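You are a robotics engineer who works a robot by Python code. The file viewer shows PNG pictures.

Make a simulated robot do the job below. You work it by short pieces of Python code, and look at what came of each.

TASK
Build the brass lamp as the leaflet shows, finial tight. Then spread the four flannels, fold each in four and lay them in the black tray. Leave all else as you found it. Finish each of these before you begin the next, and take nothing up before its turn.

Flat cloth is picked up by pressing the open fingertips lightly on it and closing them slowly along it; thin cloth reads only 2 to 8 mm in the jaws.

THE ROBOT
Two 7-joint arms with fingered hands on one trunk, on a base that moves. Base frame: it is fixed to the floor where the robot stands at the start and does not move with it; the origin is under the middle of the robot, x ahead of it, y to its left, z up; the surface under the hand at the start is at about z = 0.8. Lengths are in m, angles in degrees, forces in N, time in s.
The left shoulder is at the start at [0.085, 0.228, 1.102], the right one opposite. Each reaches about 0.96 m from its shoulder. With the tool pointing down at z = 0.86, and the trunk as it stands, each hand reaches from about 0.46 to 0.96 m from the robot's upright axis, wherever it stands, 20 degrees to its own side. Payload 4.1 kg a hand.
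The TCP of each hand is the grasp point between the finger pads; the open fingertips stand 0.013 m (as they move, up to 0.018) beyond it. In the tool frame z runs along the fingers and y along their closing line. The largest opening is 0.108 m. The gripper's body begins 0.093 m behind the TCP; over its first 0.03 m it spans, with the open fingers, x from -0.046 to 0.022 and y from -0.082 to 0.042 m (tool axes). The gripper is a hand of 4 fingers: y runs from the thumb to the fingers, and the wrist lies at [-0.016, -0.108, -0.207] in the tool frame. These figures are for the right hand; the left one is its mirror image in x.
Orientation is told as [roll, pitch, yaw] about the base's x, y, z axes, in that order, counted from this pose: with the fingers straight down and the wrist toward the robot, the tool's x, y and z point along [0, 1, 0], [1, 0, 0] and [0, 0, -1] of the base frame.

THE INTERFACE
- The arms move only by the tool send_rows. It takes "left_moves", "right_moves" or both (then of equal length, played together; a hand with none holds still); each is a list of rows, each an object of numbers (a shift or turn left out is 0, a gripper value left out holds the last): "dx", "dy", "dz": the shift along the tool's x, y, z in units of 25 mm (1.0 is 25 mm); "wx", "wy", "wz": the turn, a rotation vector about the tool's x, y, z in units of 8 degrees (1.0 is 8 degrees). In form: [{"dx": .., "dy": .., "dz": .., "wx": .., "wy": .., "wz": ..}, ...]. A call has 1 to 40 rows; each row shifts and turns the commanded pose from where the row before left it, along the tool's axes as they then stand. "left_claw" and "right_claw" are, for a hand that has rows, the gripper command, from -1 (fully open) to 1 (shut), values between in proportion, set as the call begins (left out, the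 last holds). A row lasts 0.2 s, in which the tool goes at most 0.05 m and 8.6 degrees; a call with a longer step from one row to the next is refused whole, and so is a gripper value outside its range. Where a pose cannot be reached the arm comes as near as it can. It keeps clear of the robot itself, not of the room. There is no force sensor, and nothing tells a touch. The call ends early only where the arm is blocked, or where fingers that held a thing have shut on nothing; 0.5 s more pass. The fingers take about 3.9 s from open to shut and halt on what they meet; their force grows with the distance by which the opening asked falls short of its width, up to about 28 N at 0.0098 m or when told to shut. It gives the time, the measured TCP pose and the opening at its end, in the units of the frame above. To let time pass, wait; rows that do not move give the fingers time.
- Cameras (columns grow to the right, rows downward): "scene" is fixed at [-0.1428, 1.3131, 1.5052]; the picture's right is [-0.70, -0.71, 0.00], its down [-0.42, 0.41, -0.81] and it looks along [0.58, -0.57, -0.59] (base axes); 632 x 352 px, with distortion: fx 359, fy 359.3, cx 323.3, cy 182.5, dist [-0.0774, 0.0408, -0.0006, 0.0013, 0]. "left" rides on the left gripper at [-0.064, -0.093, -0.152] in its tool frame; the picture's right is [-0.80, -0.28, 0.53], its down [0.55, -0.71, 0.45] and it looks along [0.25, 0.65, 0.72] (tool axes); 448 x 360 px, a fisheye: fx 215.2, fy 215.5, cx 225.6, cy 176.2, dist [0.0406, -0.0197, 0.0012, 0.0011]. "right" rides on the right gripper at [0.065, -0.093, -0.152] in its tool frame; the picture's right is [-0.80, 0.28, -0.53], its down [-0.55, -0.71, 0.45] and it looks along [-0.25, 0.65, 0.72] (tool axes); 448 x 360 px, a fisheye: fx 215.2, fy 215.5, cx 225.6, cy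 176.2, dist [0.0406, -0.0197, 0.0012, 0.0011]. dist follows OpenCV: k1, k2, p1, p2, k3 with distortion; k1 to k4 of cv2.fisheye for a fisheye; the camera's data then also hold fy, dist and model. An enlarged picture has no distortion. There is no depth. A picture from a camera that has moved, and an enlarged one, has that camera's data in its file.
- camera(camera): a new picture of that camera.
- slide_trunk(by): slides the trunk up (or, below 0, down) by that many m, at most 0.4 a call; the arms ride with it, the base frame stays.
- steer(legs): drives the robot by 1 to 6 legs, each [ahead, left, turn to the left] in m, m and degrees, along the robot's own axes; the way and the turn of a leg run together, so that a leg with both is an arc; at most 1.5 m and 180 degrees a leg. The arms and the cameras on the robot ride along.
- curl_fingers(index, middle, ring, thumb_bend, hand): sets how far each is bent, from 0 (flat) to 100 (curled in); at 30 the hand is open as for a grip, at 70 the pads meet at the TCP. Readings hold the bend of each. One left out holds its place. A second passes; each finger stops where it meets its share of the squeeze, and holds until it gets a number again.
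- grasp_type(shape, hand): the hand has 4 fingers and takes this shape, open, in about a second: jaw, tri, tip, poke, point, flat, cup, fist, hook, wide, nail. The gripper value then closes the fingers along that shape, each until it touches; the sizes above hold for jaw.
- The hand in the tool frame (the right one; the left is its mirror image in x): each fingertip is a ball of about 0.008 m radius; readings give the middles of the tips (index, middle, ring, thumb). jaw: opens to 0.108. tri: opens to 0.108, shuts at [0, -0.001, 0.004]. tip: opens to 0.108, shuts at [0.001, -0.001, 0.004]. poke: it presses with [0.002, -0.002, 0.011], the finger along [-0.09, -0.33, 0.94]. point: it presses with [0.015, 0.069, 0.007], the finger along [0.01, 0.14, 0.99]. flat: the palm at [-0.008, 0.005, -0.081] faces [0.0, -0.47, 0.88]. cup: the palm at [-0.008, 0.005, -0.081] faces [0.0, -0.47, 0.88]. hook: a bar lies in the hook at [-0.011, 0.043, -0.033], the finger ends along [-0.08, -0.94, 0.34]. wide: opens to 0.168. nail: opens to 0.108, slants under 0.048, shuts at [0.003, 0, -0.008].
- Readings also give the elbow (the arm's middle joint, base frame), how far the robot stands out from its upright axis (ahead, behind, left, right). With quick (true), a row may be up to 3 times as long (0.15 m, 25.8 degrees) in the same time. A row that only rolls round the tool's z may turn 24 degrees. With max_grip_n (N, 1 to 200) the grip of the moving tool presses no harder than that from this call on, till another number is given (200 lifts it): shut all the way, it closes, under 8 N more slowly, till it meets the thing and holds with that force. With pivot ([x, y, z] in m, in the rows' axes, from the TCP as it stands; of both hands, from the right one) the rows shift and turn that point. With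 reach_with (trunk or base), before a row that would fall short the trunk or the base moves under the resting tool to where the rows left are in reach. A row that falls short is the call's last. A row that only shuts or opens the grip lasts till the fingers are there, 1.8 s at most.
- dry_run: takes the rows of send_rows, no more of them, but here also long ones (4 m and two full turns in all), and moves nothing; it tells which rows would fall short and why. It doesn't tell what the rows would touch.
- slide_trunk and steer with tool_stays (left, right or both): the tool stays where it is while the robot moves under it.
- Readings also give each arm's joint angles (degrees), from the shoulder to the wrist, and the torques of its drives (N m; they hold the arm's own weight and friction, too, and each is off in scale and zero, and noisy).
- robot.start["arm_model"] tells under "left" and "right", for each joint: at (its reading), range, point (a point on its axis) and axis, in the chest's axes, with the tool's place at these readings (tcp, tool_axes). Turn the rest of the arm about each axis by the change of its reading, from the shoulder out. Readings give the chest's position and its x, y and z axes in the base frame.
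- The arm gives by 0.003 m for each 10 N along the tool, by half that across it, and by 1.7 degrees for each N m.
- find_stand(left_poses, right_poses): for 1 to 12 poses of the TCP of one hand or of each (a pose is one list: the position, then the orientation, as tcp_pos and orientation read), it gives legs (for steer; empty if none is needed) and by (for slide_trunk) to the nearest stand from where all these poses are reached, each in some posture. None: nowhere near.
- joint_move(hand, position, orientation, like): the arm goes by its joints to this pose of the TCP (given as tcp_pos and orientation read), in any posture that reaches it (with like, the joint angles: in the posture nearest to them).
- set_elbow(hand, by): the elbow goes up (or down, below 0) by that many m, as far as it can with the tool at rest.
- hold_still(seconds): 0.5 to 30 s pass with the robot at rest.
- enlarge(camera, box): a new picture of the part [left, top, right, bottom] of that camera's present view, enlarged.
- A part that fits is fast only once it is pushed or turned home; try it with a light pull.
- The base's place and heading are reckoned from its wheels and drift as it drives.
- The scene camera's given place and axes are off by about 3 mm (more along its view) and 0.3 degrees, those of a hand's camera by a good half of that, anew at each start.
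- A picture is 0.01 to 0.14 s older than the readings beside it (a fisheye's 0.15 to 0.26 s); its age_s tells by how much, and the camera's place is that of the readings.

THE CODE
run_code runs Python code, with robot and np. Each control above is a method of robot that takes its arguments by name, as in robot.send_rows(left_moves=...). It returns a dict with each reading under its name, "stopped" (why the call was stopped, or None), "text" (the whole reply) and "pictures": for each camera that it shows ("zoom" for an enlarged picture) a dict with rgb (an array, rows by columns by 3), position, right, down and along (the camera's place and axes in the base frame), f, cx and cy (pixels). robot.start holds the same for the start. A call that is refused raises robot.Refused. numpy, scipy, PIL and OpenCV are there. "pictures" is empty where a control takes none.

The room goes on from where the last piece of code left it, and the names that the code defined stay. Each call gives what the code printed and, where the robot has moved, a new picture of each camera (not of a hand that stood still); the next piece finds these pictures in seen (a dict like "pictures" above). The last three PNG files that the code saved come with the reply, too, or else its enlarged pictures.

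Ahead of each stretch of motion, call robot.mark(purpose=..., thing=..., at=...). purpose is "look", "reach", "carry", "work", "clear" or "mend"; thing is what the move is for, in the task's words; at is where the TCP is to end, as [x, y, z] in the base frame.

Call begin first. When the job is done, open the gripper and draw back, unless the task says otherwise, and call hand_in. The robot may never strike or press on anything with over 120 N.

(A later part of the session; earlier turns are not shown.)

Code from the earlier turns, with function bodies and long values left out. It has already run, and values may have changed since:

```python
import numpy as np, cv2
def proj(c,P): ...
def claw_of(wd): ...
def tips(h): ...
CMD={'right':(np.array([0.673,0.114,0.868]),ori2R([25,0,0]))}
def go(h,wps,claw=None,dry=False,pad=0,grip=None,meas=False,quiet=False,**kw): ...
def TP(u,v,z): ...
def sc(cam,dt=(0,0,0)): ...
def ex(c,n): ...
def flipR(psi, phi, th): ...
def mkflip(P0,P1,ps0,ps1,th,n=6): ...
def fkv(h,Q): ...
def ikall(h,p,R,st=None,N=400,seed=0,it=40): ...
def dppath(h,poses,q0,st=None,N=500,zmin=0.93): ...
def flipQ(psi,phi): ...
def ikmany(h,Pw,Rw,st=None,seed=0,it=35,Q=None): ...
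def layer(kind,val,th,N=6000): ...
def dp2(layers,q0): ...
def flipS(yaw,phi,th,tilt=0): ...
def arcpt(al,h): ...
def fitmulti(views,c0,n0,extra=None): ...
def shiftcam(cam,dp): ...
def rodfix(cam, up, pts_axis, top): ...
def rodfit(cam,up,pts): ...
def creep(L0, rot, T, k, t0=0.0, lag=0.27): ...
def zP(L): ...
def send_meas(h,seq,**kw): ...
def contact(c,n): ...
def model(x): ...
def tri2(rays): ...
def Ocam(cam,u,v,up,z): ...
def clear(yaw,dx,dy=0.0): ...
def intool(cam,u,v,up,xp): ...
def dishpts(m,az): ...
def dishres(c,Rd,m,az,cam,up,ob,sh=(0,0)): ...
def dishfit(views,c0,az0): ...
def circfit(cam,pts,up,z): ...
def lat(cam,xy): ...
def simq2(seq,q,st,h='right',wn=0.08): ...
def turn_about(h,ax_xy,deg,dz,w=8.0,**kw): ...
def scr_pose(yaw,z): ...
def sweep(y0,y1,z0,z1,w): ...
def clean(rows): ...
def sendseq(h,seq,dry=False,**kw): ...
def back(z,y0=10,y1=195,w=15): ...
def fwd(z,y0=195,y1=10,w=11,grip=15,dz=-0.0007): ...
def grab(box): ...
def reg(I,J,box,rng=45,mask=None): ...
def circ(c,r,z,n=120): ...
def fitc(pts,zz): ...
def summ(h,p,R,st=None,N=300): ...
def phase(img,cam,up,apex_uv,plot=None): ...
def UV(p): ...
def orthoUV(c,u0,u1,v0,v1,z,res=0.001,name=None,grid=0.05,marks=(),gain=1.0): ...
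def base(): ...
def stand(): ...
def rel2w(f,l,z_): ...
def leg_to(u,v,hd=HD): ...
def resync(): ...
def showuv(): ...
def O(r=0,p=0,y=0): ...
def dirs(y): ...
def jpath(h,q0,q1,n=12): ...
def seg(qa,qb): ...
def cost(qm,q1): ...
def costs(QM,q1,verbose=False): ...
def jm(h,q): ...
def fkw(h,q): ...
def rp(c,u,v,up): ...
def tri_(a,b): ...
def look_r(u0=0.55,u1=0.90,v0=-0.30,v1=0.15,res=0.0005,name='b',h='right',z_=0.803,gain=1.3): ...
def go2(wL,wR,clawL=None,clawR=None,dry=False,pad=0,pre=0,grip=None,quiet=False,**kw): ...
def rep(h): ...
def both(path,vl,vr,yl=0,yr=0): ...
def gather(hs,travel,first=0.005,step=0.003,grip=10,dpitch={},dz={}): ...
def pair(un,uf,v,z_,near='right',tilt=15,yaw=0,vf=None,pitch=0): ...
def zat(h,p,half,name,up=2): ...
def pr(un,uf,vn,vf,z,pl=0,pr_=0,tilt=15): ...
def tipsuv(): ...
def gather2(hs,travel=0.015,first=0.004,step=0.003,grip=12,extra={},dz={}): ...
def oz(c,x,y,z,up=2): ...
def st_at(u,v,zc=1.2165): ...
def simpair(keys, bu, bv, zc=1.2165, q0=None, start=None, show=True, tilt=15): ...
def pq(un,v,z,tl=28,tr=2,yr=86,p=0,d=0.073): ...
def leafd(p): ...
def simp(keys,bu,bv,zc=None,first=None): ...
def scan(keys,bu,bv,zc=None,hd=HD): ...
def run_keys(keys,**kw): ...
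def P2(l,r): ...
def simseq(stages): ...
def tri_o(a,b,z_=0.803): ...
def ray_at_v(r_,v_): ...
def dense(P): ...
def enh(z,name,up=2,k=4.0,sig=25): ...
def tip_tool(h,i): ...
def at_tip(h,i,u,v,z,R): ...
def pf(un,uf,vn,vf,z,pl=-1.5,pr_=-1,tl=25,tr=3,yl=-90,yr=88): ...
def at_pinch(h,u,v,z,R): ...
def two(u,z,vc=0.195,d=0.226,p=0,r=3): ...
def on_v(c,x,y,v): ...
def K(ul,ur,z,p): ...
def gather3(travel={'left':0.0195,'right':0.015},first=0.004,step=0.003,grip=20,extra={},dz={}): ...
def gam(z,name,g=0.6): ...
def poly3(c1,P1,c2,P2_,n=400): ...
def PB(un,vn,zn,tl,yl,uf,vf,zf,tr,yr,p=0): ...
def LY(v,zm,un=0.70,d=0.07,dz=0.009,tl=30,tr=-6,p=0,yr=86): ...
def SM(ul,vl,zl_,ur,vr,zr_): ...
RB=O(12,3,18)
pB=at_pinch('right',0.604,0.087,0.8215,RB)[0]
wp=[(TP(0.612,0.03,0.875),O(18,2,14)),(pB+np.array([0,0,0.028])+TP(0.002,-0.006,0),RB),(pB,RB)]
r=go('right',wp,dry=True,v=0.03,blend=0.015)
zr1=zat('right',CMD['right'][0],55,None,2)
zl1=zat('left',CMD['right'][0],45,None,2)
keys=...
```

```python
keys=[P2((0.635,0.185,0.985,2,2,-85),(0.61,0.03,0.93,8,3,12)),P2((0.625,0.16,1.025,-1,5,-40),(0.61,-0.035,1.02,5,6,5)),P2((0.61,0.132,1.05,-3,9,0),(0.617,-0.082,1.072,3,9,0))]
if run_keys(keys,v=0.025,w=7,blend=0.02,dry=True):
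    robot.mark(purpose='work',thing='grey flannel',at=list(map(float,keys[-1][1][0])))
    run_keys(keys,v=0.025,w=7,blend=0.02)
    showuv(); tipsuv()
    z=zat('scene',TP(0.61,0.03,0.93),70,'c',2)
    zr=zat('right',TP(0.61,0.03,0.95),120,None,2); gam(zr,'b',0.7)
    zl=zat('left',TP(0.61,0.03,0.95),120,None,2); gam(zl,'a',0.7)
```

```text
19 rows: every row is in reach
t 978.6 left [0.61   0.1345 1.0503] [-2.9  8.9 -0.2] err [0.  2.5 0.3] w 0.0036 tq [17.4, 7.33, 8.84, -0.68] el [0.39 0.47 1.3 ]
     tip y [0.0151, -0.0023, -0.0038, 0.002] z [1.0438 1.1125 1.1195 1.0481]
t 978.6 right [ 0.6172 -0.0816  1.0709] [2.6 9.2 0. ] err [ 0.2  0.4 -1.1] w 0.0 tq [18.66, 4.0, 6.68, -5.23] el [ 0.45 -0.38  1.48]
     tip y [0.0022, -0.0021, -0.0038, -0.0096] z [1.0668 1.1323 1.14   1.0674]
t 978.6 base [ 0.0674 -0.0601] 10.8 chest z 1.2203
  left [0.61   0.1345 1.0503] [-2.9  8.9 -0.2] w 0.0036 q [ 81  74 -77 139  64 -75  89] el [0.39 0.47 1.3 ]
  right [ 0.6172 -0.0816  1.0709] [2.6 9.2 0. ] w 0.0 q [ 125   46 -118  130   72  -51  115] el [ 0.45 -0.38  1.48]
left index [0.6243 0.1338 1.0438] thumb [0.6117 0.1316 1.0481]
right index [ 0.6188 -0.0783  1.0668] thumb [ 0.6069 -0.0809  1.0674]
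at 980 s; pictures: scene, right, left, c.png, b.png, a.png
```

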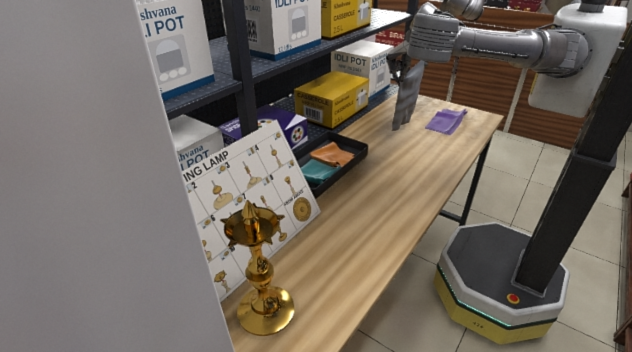

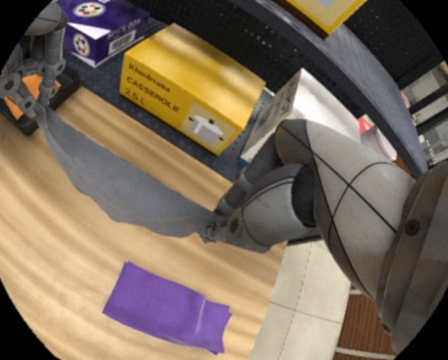

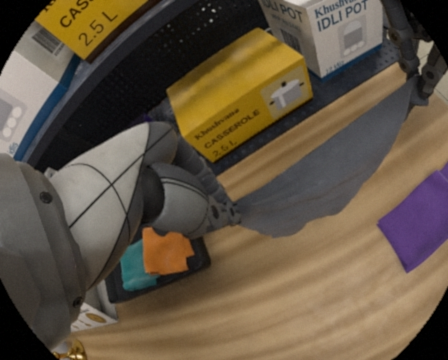

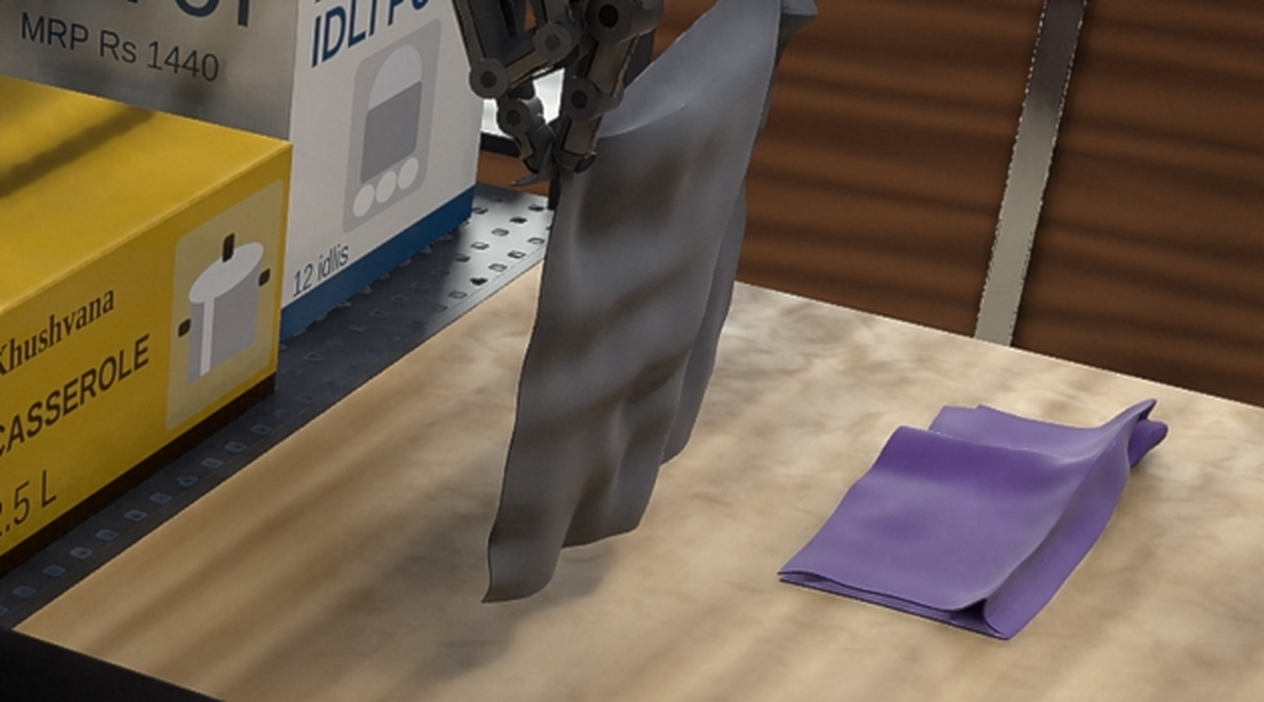

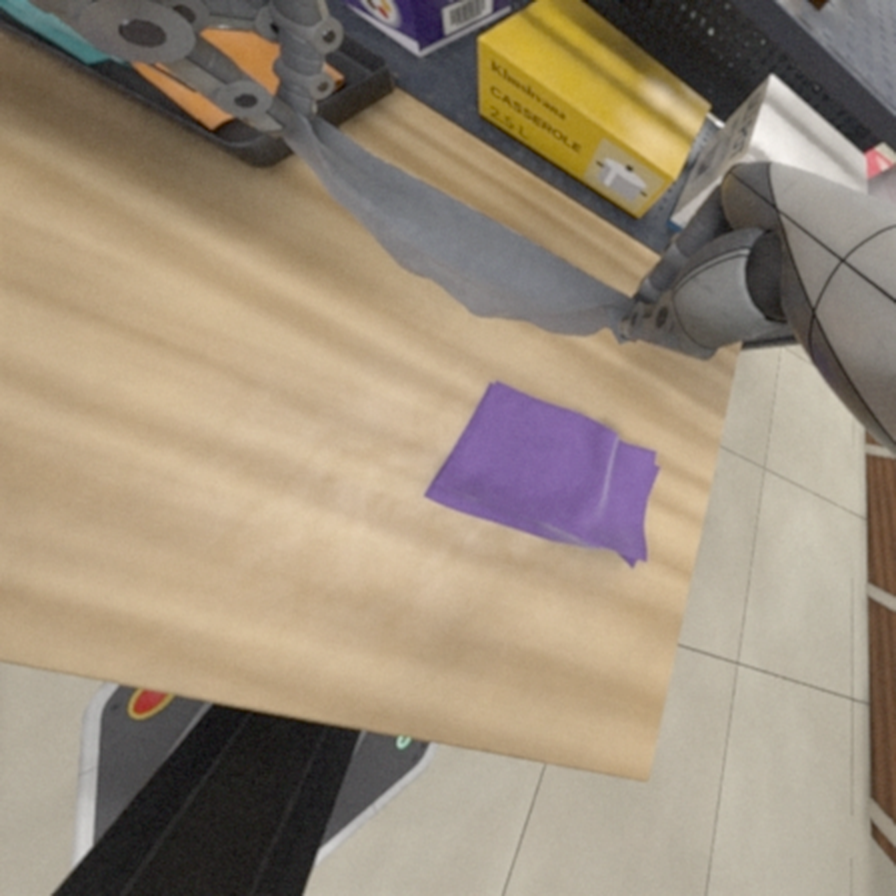

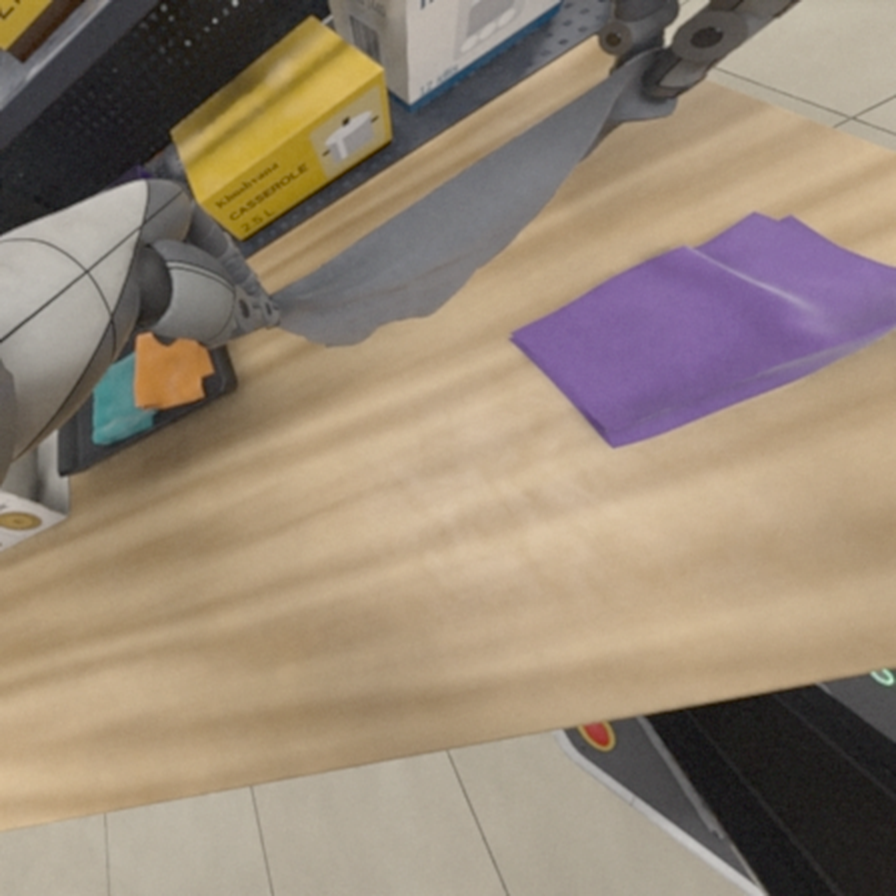

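```python
zc=sc(z,dt=tuple(TP(-0.002,0.017,0.004)))
print([np.round(proj(zc,[p])[0]*2) for p in tips('left')], np.round(on_v(zc,484/2,601/2,0.145),3))
def G(u,zl_,p,vc=0.085,dz=0.021,du=0.007,d=0.216): return P2((u,vc+d/2,zl_,-3,p,0),(u+du,vc-d/2,zl_+dz,3,p,0))
keys=[G(0.585,1.042,16),G(0.607,1.015,12),G(0.66,0.975,8),G(0.715,0.928,3),G(0.752,0.880,-3)]
if run_keys(keys,v=0.02,blend=0.015,dry=True):
    robot.mark(purpose='work',thing='grey flannel',at=list(map(float,keys[-1][0][0])))
    run_keys(keys,v=0.02,blend=0.015)
    showuv(); tipsuv()
    zl=look_r(0.54,0.80,-0.08,0.24,0.0005,'a','left')
    zr=look_r(0.54,0.80,-0.08,0.24,0.0005,'b','right')
    z=zat('scene',TP(0.68,0.09,0.84),45,'c',2)
```

```text
[array([543., 174.]), array([563.,  21.]), array([546.,  15.]), array([574., 169.])] [0.622 0.145 0.849]
17 rows: every row is in reach
t 983.8 left [0.7519 0.1948 0.8805] [-3.2 -2.9 -0.1] err [-0.1  1.8  0.5] w 0.0038 tq [19.2, 11.3, 10.65, 1.58] el [0.41 0.46 1.18]
     tip y [0.0151, -0.0023, -0.0038, 0.002] z [0.8771 0.9429 0.9495 0.8787]
t 983.8 right [ 0.759  -0.0224  0.8997] [ 2.9 -3.2  0.1] err [-0.   0.6 -1.3] w 0.0 tq [23.25, 7.63, 6.86, -4.32] el [ 0.54 -0.3   1.31]
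     tip y [0.0022, -0.0021, -0.0038, -0.0096] z [0.8961 0.9612 0.9686 0.8941]
t 983.8 base [ 0.0674 -0.0601] 10.8 chest z 1.2202
  left [0.7519 0.1948 0.8805] [-3.2 -2.9 -0.1] w 0.0038 q [ 60  64 -83 110  30 -52  85] el [0.41 0.46 1.18]
  right [ 0.759  -0.0224  0.8997] [ 2.9 -3.2  0.1] w 0.0 q [ 102   26 -123   99   43  -49  127] el [ 0.54 -0.3   1.31]
left index [0.7672 0.1942 0.8771] thumb [0.754  0.1919 0.8787]
right index [ 0.7614 -0.0191  0.8961] thumb [ 0.7496 -0.0217  0.8941]
at 984 s; pictures: scene, right, left, a.png, b.png, c.png
```

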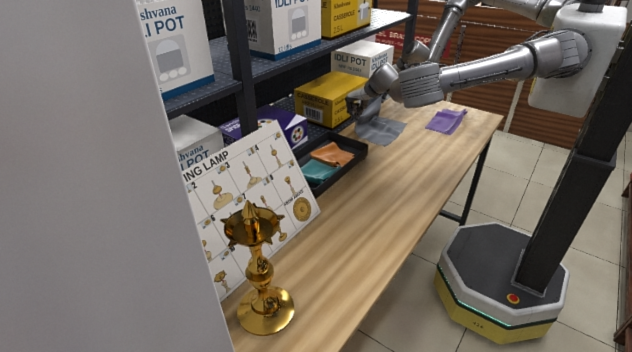

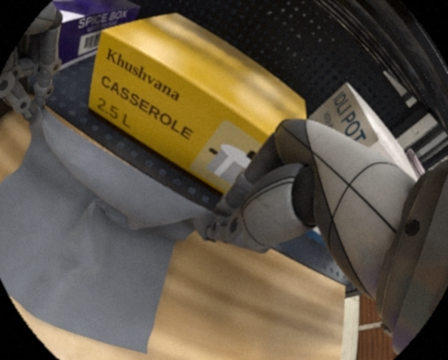

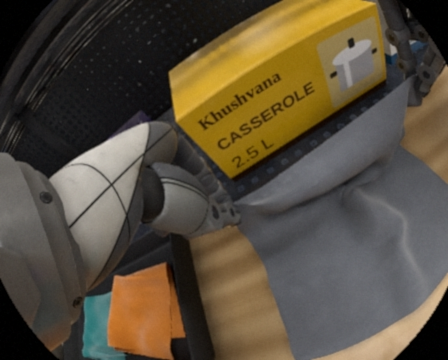

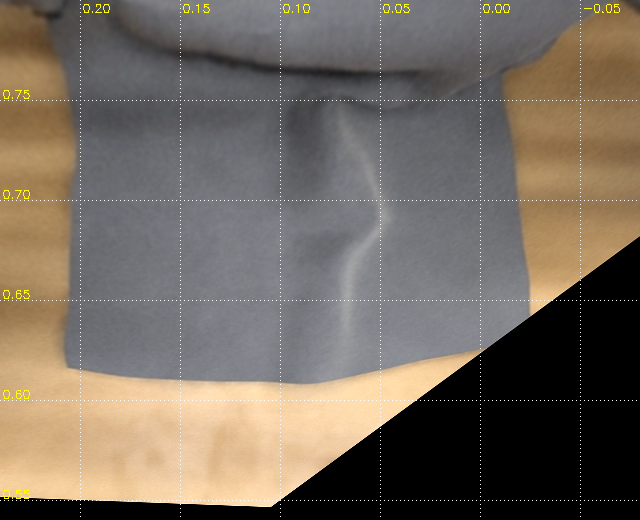

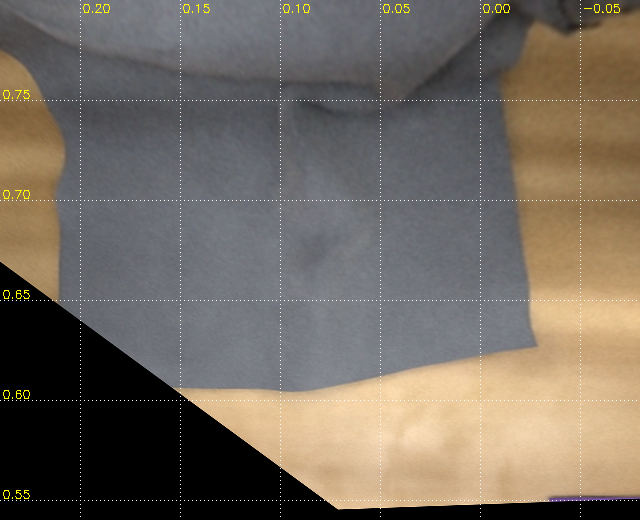

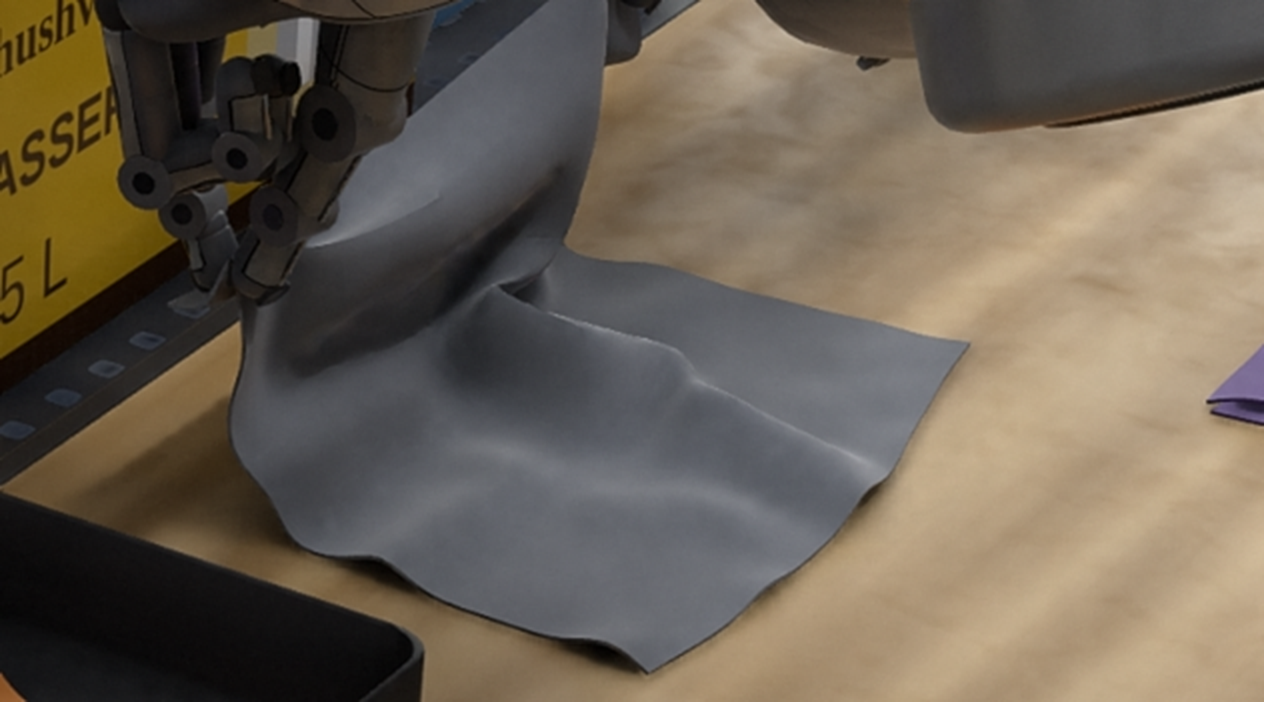

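```python
keys=[G(0.72,0.925,2,dz=0.026,du=0.009,d=0.222,vc=0.087),G(0.68,0.972,7,dz=0.028,du=0.01,d=0.226,vc=0.087)]
run_keys(keys,v=0.02,blend=0.01); tipsuv()
zl=look_r(0.54,0.80,-0.08,0.24,0.0005,'a','left')
zr=zat('right',TP(0.69,0.08,0.92),120,None,2); gam(zr,'b',0.7)
z=zat('scene',TP(0.67,0.09,0.88),55,'c',2)
```

```text
t 986.1 left [0.6802 0.2013 0.9732] [-3.1  6.7 -0.4] err [0.2 1.3 1.2] w 0.0036 tq [16.63, 12.52, 8.93, -0.47] el [0.38 0.49 1.25]
     tip y [0.0153, -0.0023, -0.0038, 0.002] z [0.9672 1.0356 1.0425 0.971 ]
t 986.1 right [ 0.6896 -0.0244  0.9989] [2.9 7.1 0.3] err [-0.4  1.6 -1.1] w 0.0 tq [21.35, 8.12, 5.54, -5.77] el [ 0.5  -0.32  1.42]
     tip y [0.0022, -0.0021, -0.0038, -0.0097] z [0.9949 1.0604 1.068  0.9967]
left index [0.6949 0.1993 0.9672] thumb [0.682  0.1984 0.971 ]
right index [ 0.6913 -0.0211  0.9949] thumb [ 0.6796 -0.0236  0.9967]
at 986 s; pictures: scene, right, left, a.png, b.png, c.png
```

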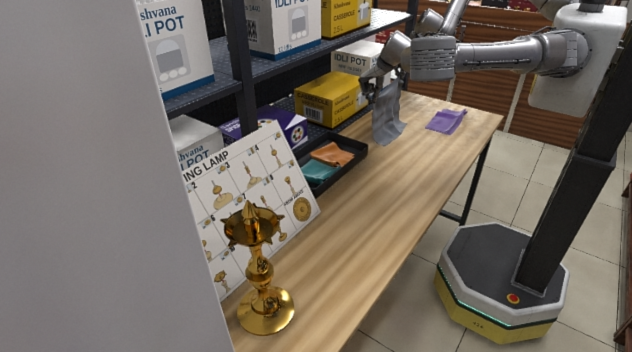

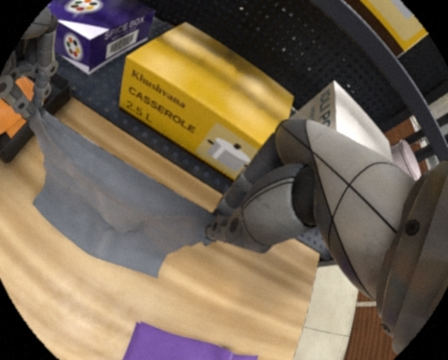

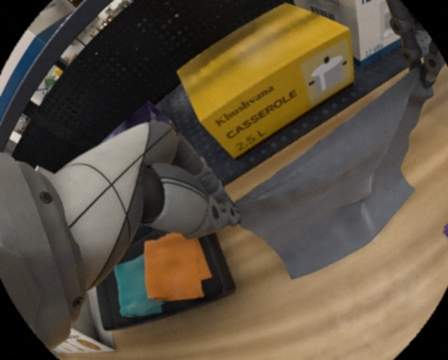

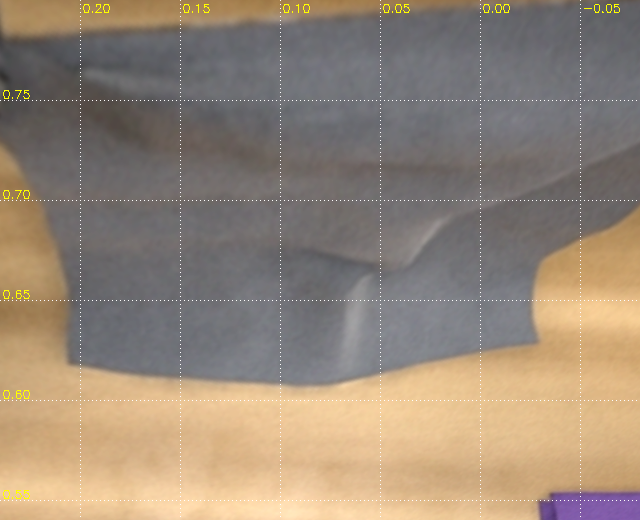

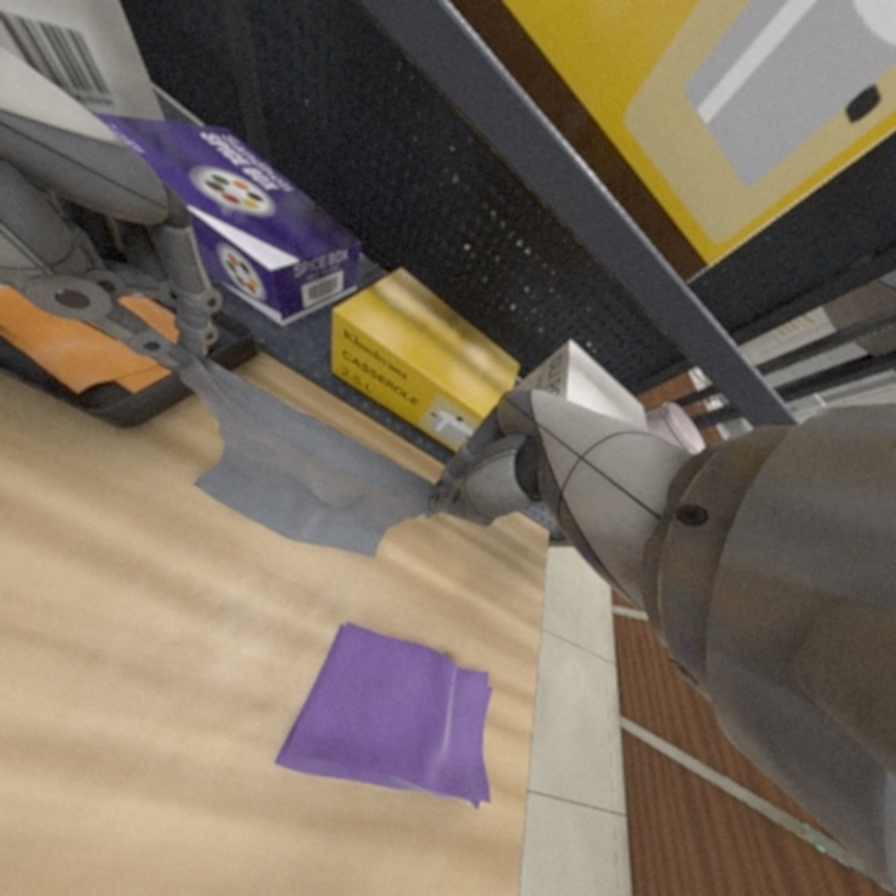

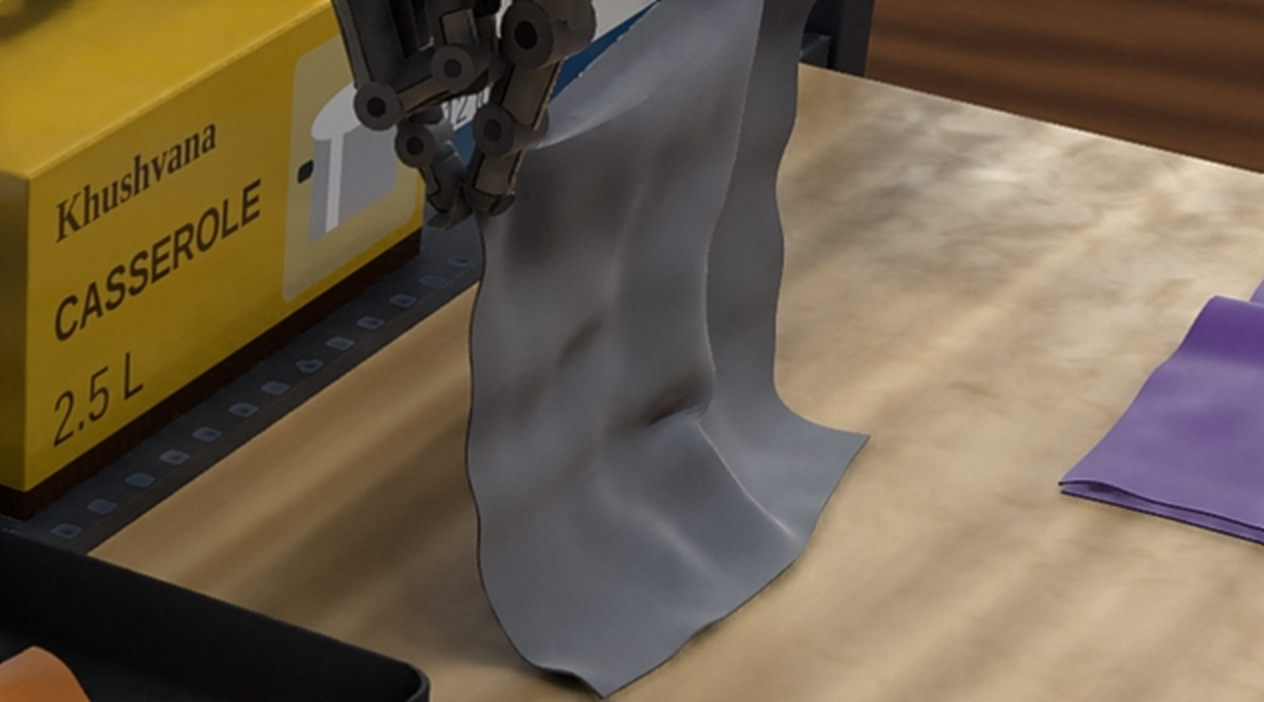

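```python
keys=[G(0.715,0.935,3,dz=0.028,du=0.01,d=0.226,vc=0.087),G(0.745,0.90,0,dz=0.028,du=0.01,d=0.226,vc=0.087),G(0.762,0.876,-5,dz=0.026,du=0.01,d=0.226,vc=0.087)]
run_keys(keys,v=0.015,blend=0.01); tipsuv()
zl=look_r(0.54,0.80,-0.08,0.24,0.0005,'a','left')
zr=look_r(0.54,0.80,-0.08,0.24,0.0005,'b','right')
z=zat('scene',TP(0.68,0.09,0.84),45,'c',2)
```

```text
t 989.0 left [0.7615 0.2008 0.8771] [-3.2 -4.8 -0.3] err [-0.5  0.8  1.1] w 0.0036 tq [19.55, 14.03, 10.0, 0.81] el [0.4  0.47 1.17]
     tip y [0.0153, -0.0023, -0.0038, 0.002] z [0.8742 0.9392 0.9458 0.8753]
t 989.0 right [ 0.7719 -0.0249  0.9011] [ 2.7 -4.9  0.2] err [-0.1  1.1 -0.9] w 0.0 tq [24.11, 8.69, 6.51, -4.78] el [ 0.54 -0.3   1.31]
     tip y [0.0022, -0.0021, -0.0038, -0.0102] z [0.8976 0.9625 0.9698 0.8955]
left index [0.7771 0.1988 0.8742] thumb [0.7637 0.1979 0.8753]
right index [ 0.7744 -0.0216  0.8976] thumb [ 0.7622 -0.0234  0.8955]
at 989 s; pictures: scene, right, left, a.png, b.png, c.png
```

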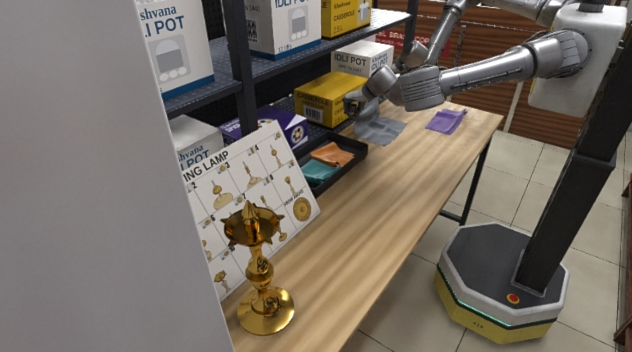

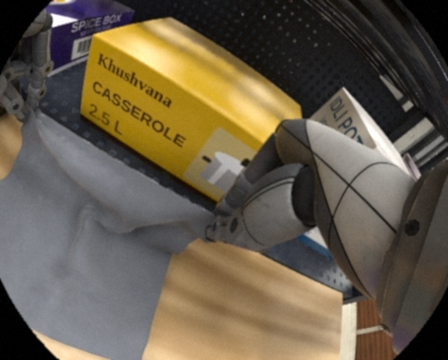

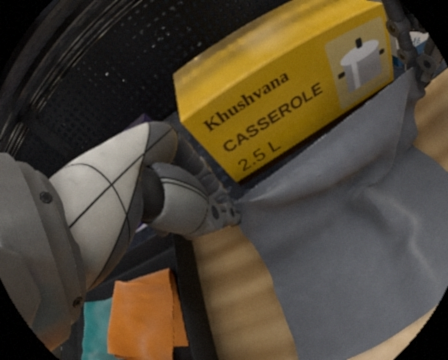

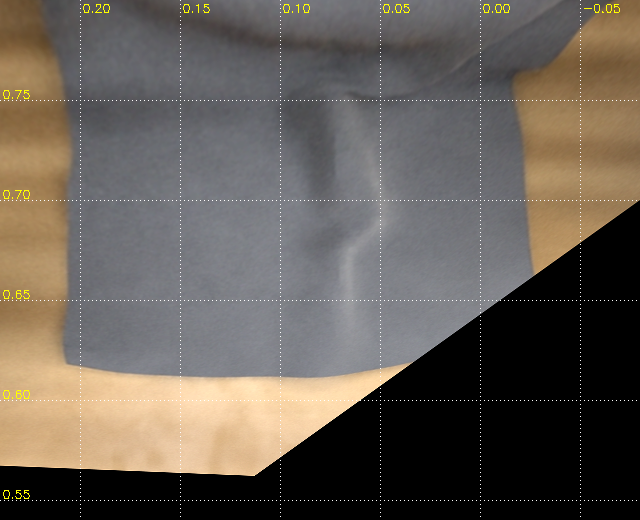

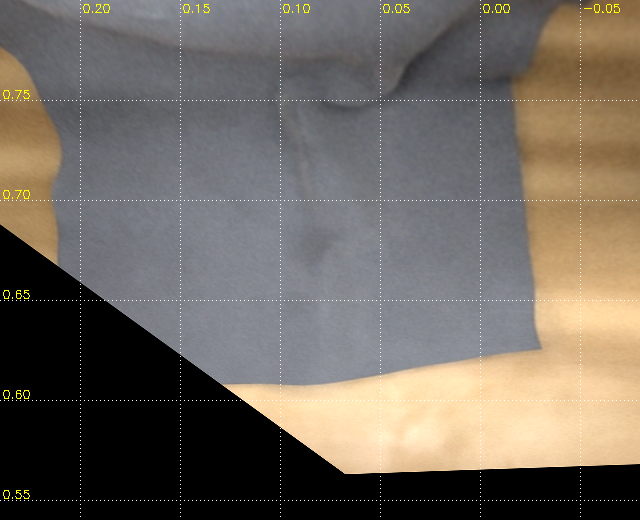

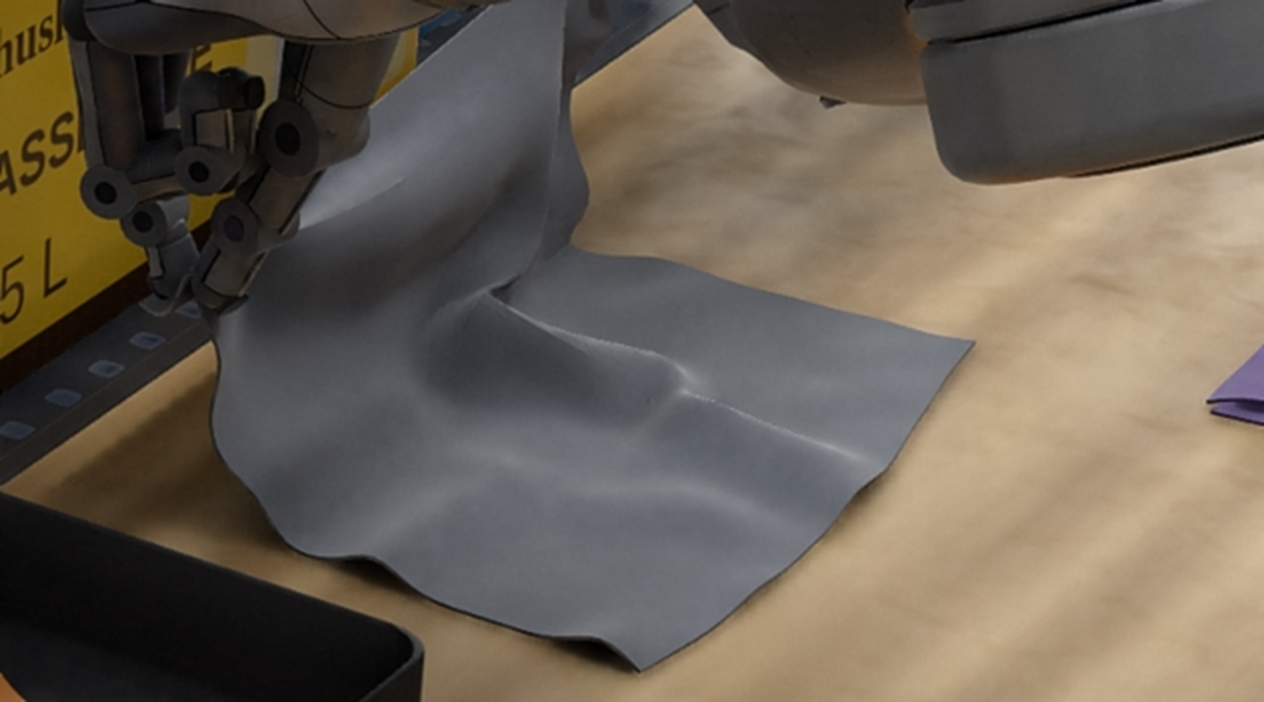

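```python
def GG(ul,zl_,ur,zr_,p,rl=-9,rr=-10): return P2((ul,0.200,zl_,rl,p,0),(ur,-0.027,zr_,rr,p,0))
keys=[GG(0.742,0.880,0.760,0.902,-10,-7,-5),GG(0.727,0.869,0.745,0.887,-15),GG(0.692,0.857,0.705,0.873,-22),GG(0.665,0.839,0.672,0.851,-29),GG(0.652,0.826,0.654,0.831,-32)]
if run_keys(keys,v=0.015,w=5,blend=0.008,dry=True):
    robot.mark(purpose='work',thing='grey flannel',at=list(map(float,keys[-1][0][0])))
    run_keys(keys,v=0.015,w=5,blend=0.008); tipsuv(); showuv()
    zl=look_r(0.54,0.80,-0.08,0.24,0.0005,'a','left',gain=1.6)
    zL=zat('left',TP(0.67,0.02,0.81),60,None,2); gam(zL,'b',0.7)
    z=zat('scene',TP(0.68,0.09,0.82),42,'c',2)
```

```text
12 rows: every row is in reach
t 992.0 left [0.6524 0.2019 0.8268] [ -9.  -32.2   0. ] err [0.4 1.9 0.8] w 0.0035 tq [11.63, 14.9, 8.58, 4.78] el [0.26 0.5  1.05]
     tip y [0.0153, -0.0023, -0.0038, 0.002] z [0.8316 0.8771 0.8804 0.8265]
t 992.0 right [ 0.6537 -0.026   0.8297] [-10.  -32.    0.3] err [-0.3  1.  -1.3] w 0.0 tq [19.43, 5.02, 6.39, -0.56] el [ 0.54 -0.26  1.17]
     tip y [0.0022, -0.0021, -0.0038, -0.0102] z [0.8272 0.882  0.8908 0.8201]
left index [0.6675 0.1995 0.8316] thumb [0.655  0.1988 0.8265]
right index [ 0.6579 -0.0236  0.8272] thumb [ 0.6477 -0.0256  0.8201]
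t 992.0 base [ 0.0674 -0.0601] 10.8 chest z 1.2205
  left [0.6524 0.2019 0.8268] [ -9.  -32.2   0. ] w 0.0035 q [ 21  63 -66 112 -39 -47 115] el [0.26 0.5  1.05]
  right [ 0.6537 -0.026   0.8297] [-10.  -32.    0.3] w 0.0 q [  84   13 -126  107   16 -102  140] el [ 0.54 -0.26  1.17]
at 992 s; pictures: scene, right, left, a.png, b.png, c.png
```

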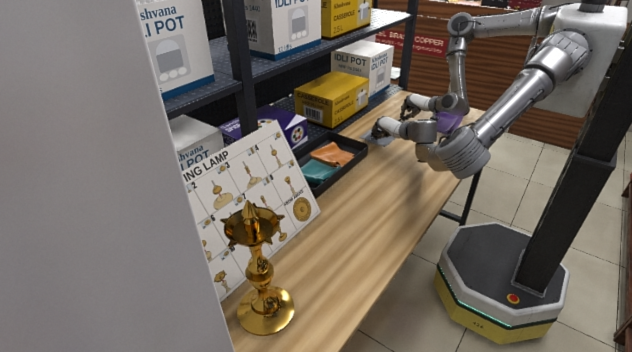

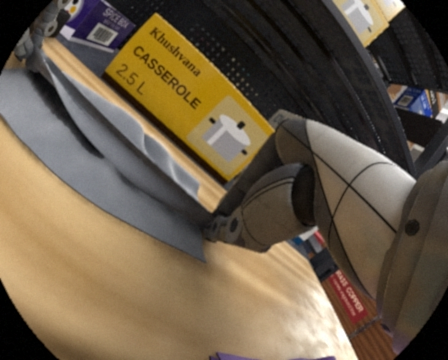

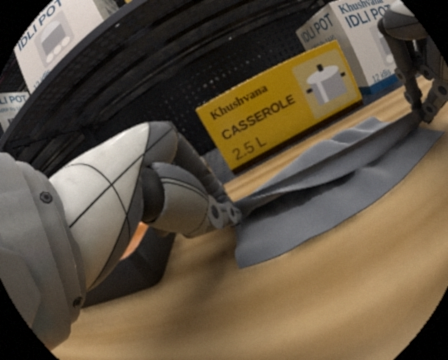

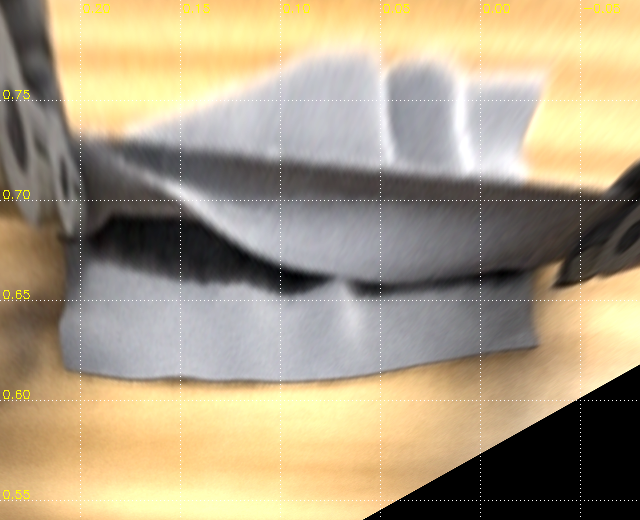

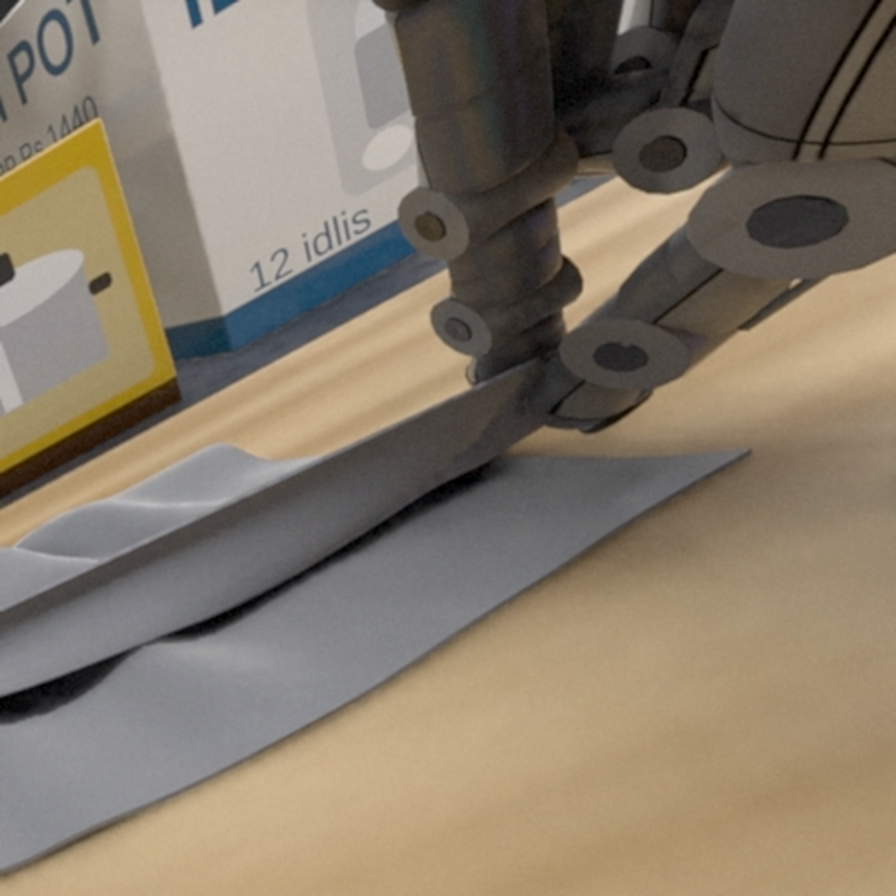

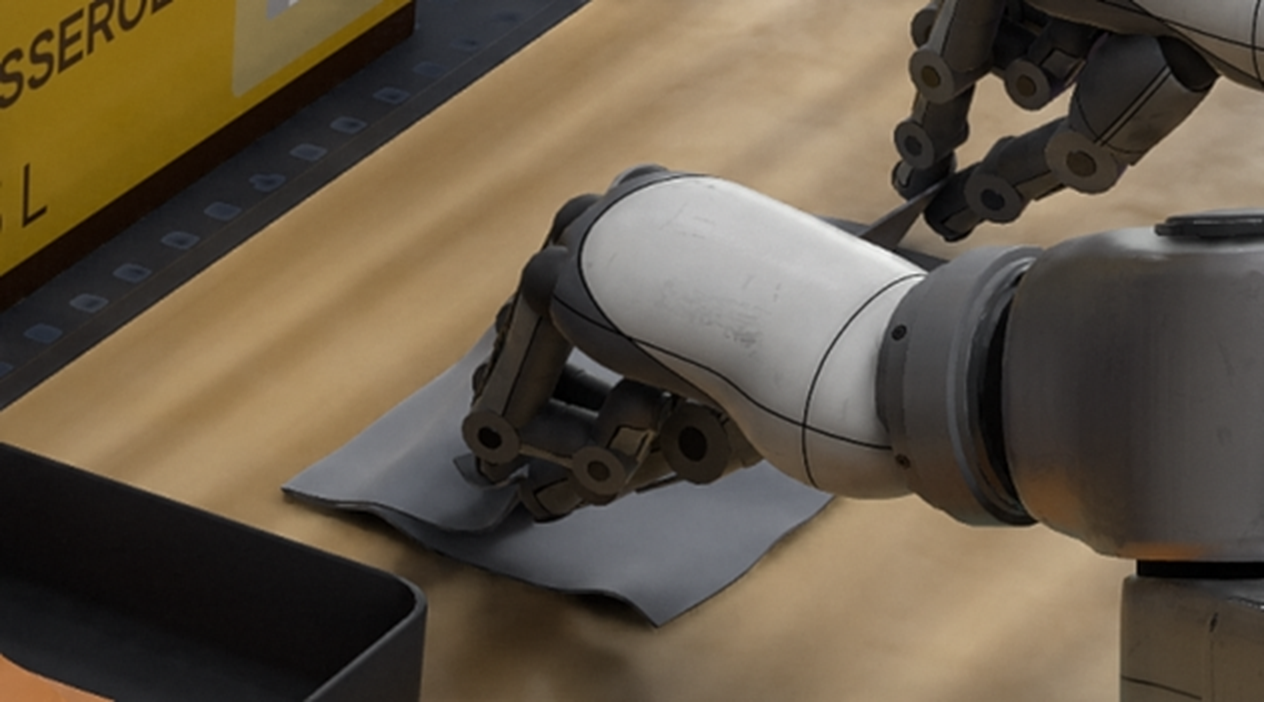

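```python
zc=sc(z,dt=tuple(TP(-0.002,0.017,0.004)))
h=oz(zc,655,627,0.802); print('hem',h)
for x,y in [(283,488),(370,503),(440,528),(490,527),(520,500),(521,475),(490,478),(455,458)]: print(x,y,np.round(on_v(zc,x/2,y/2,h[1]+0.003),4))
zR=zat('right',TP(0.71,-0.01,0.81),50,None,2); gam(zR,'a',0.7)
zR2=zat('right',TP(0.68,0.2,0.82),40,None,2); gam(zR2,'b',0.6)
```

```text
hem [0.619  0.2035 0.802 ]
283 488 [0.7338 0.2065 0.8081]
370 503 [0.7062 0.2065 0.8124]
440 528 [0.6841 0.2065 0.8119]
490 527 [0.6691 0.2065 0.8171]
520 500 [0.6609 0.2065 0.828 ]
521 475 [0.6613 0.2065 0.8355]
490 478 [0.6704 0.2065 0.8316]
455 458 [0.6814 0.2065 0.8342]
at 992 s; pictures: a.png, b.png
```

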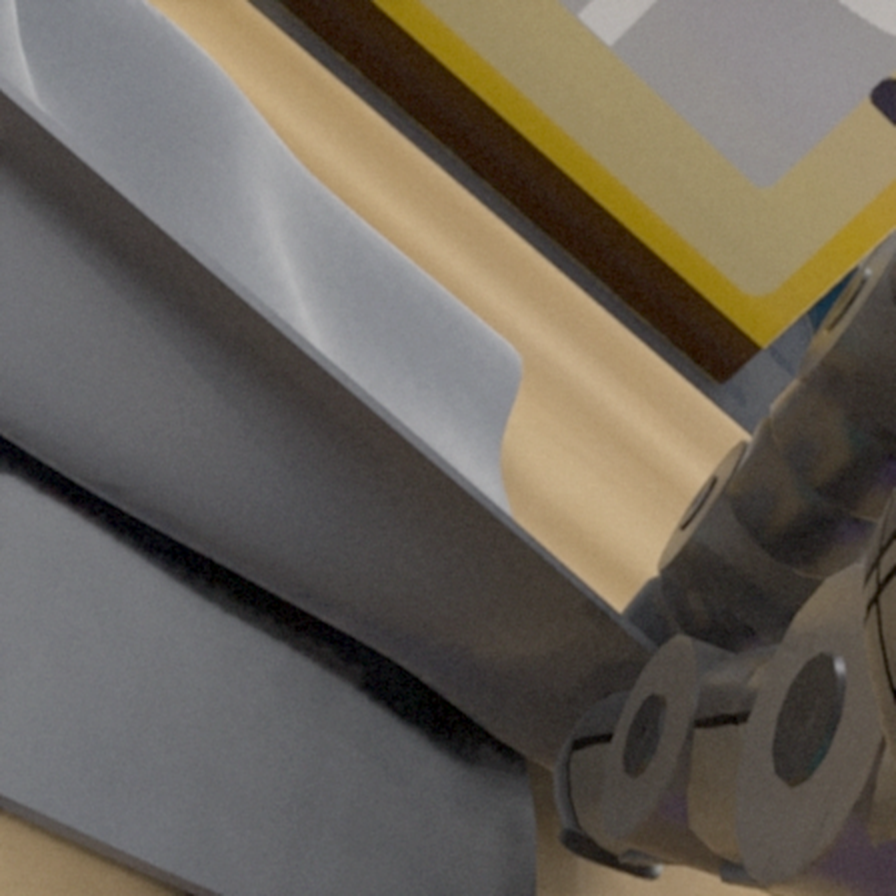

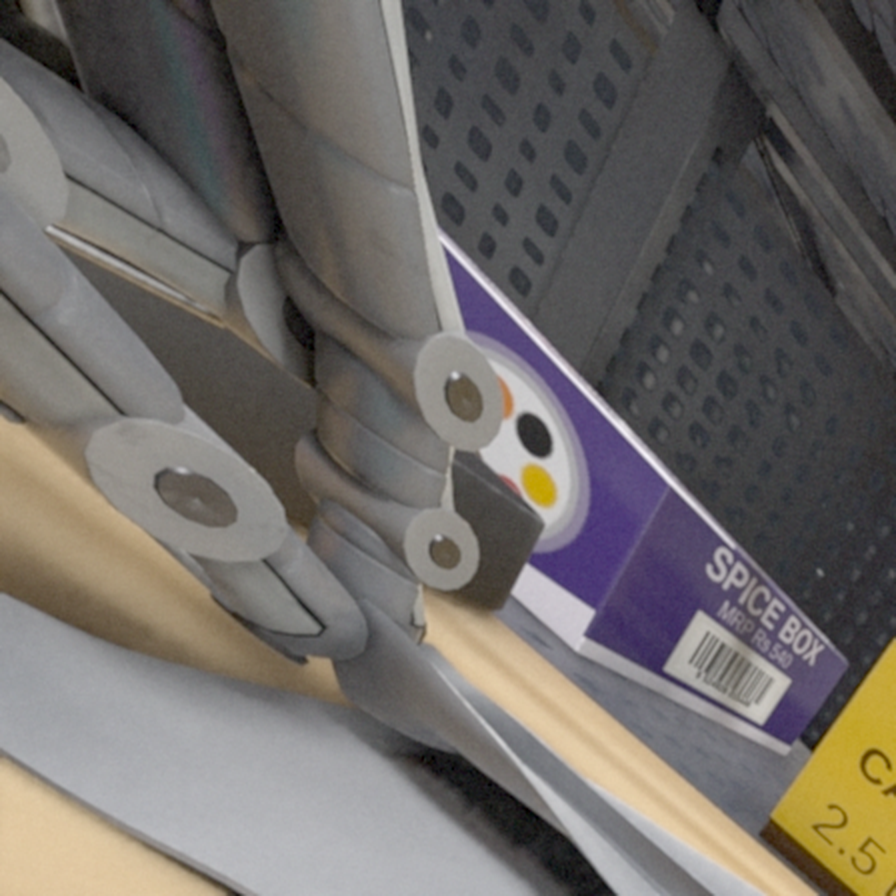

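```python
cr=tri_(rp(zR,515,355,2),rp(zL,222,446,2)); print(cr)
robot.mark(purpose='clear',thing='grey flannel',at=list(map(float,TP(0.61,0.2,0.90))))
if cr[0][0]>0.725:
    c=claw_of(0.028)
    run_keys([GG(0.650,0.832,0.648,0.833,-32)],v=0.002,clawL=c,clawR=c,quiet=True)
    z=zat('scene',TP(0.68,0.09,0.82),42,'c',2)
    zR2=zat('right',TP(0.66,0.2,0.82),40,None,2); gam(zR2,'b',0.6)
    tipsuv()
```

```text
(array([ 0.7315, -0.0123,  0.8138]), np.float64(0.9))
left index [0.6711 0.2005 0.8404] thumb [0.633  0.2008 0.8177]
right index [ 0.6698 -0.0276  0.8398] thumb [ 0.6307 -0.0281  0.8176]
at 994 s; pictures: scene, right, left, c.png, b.png
```

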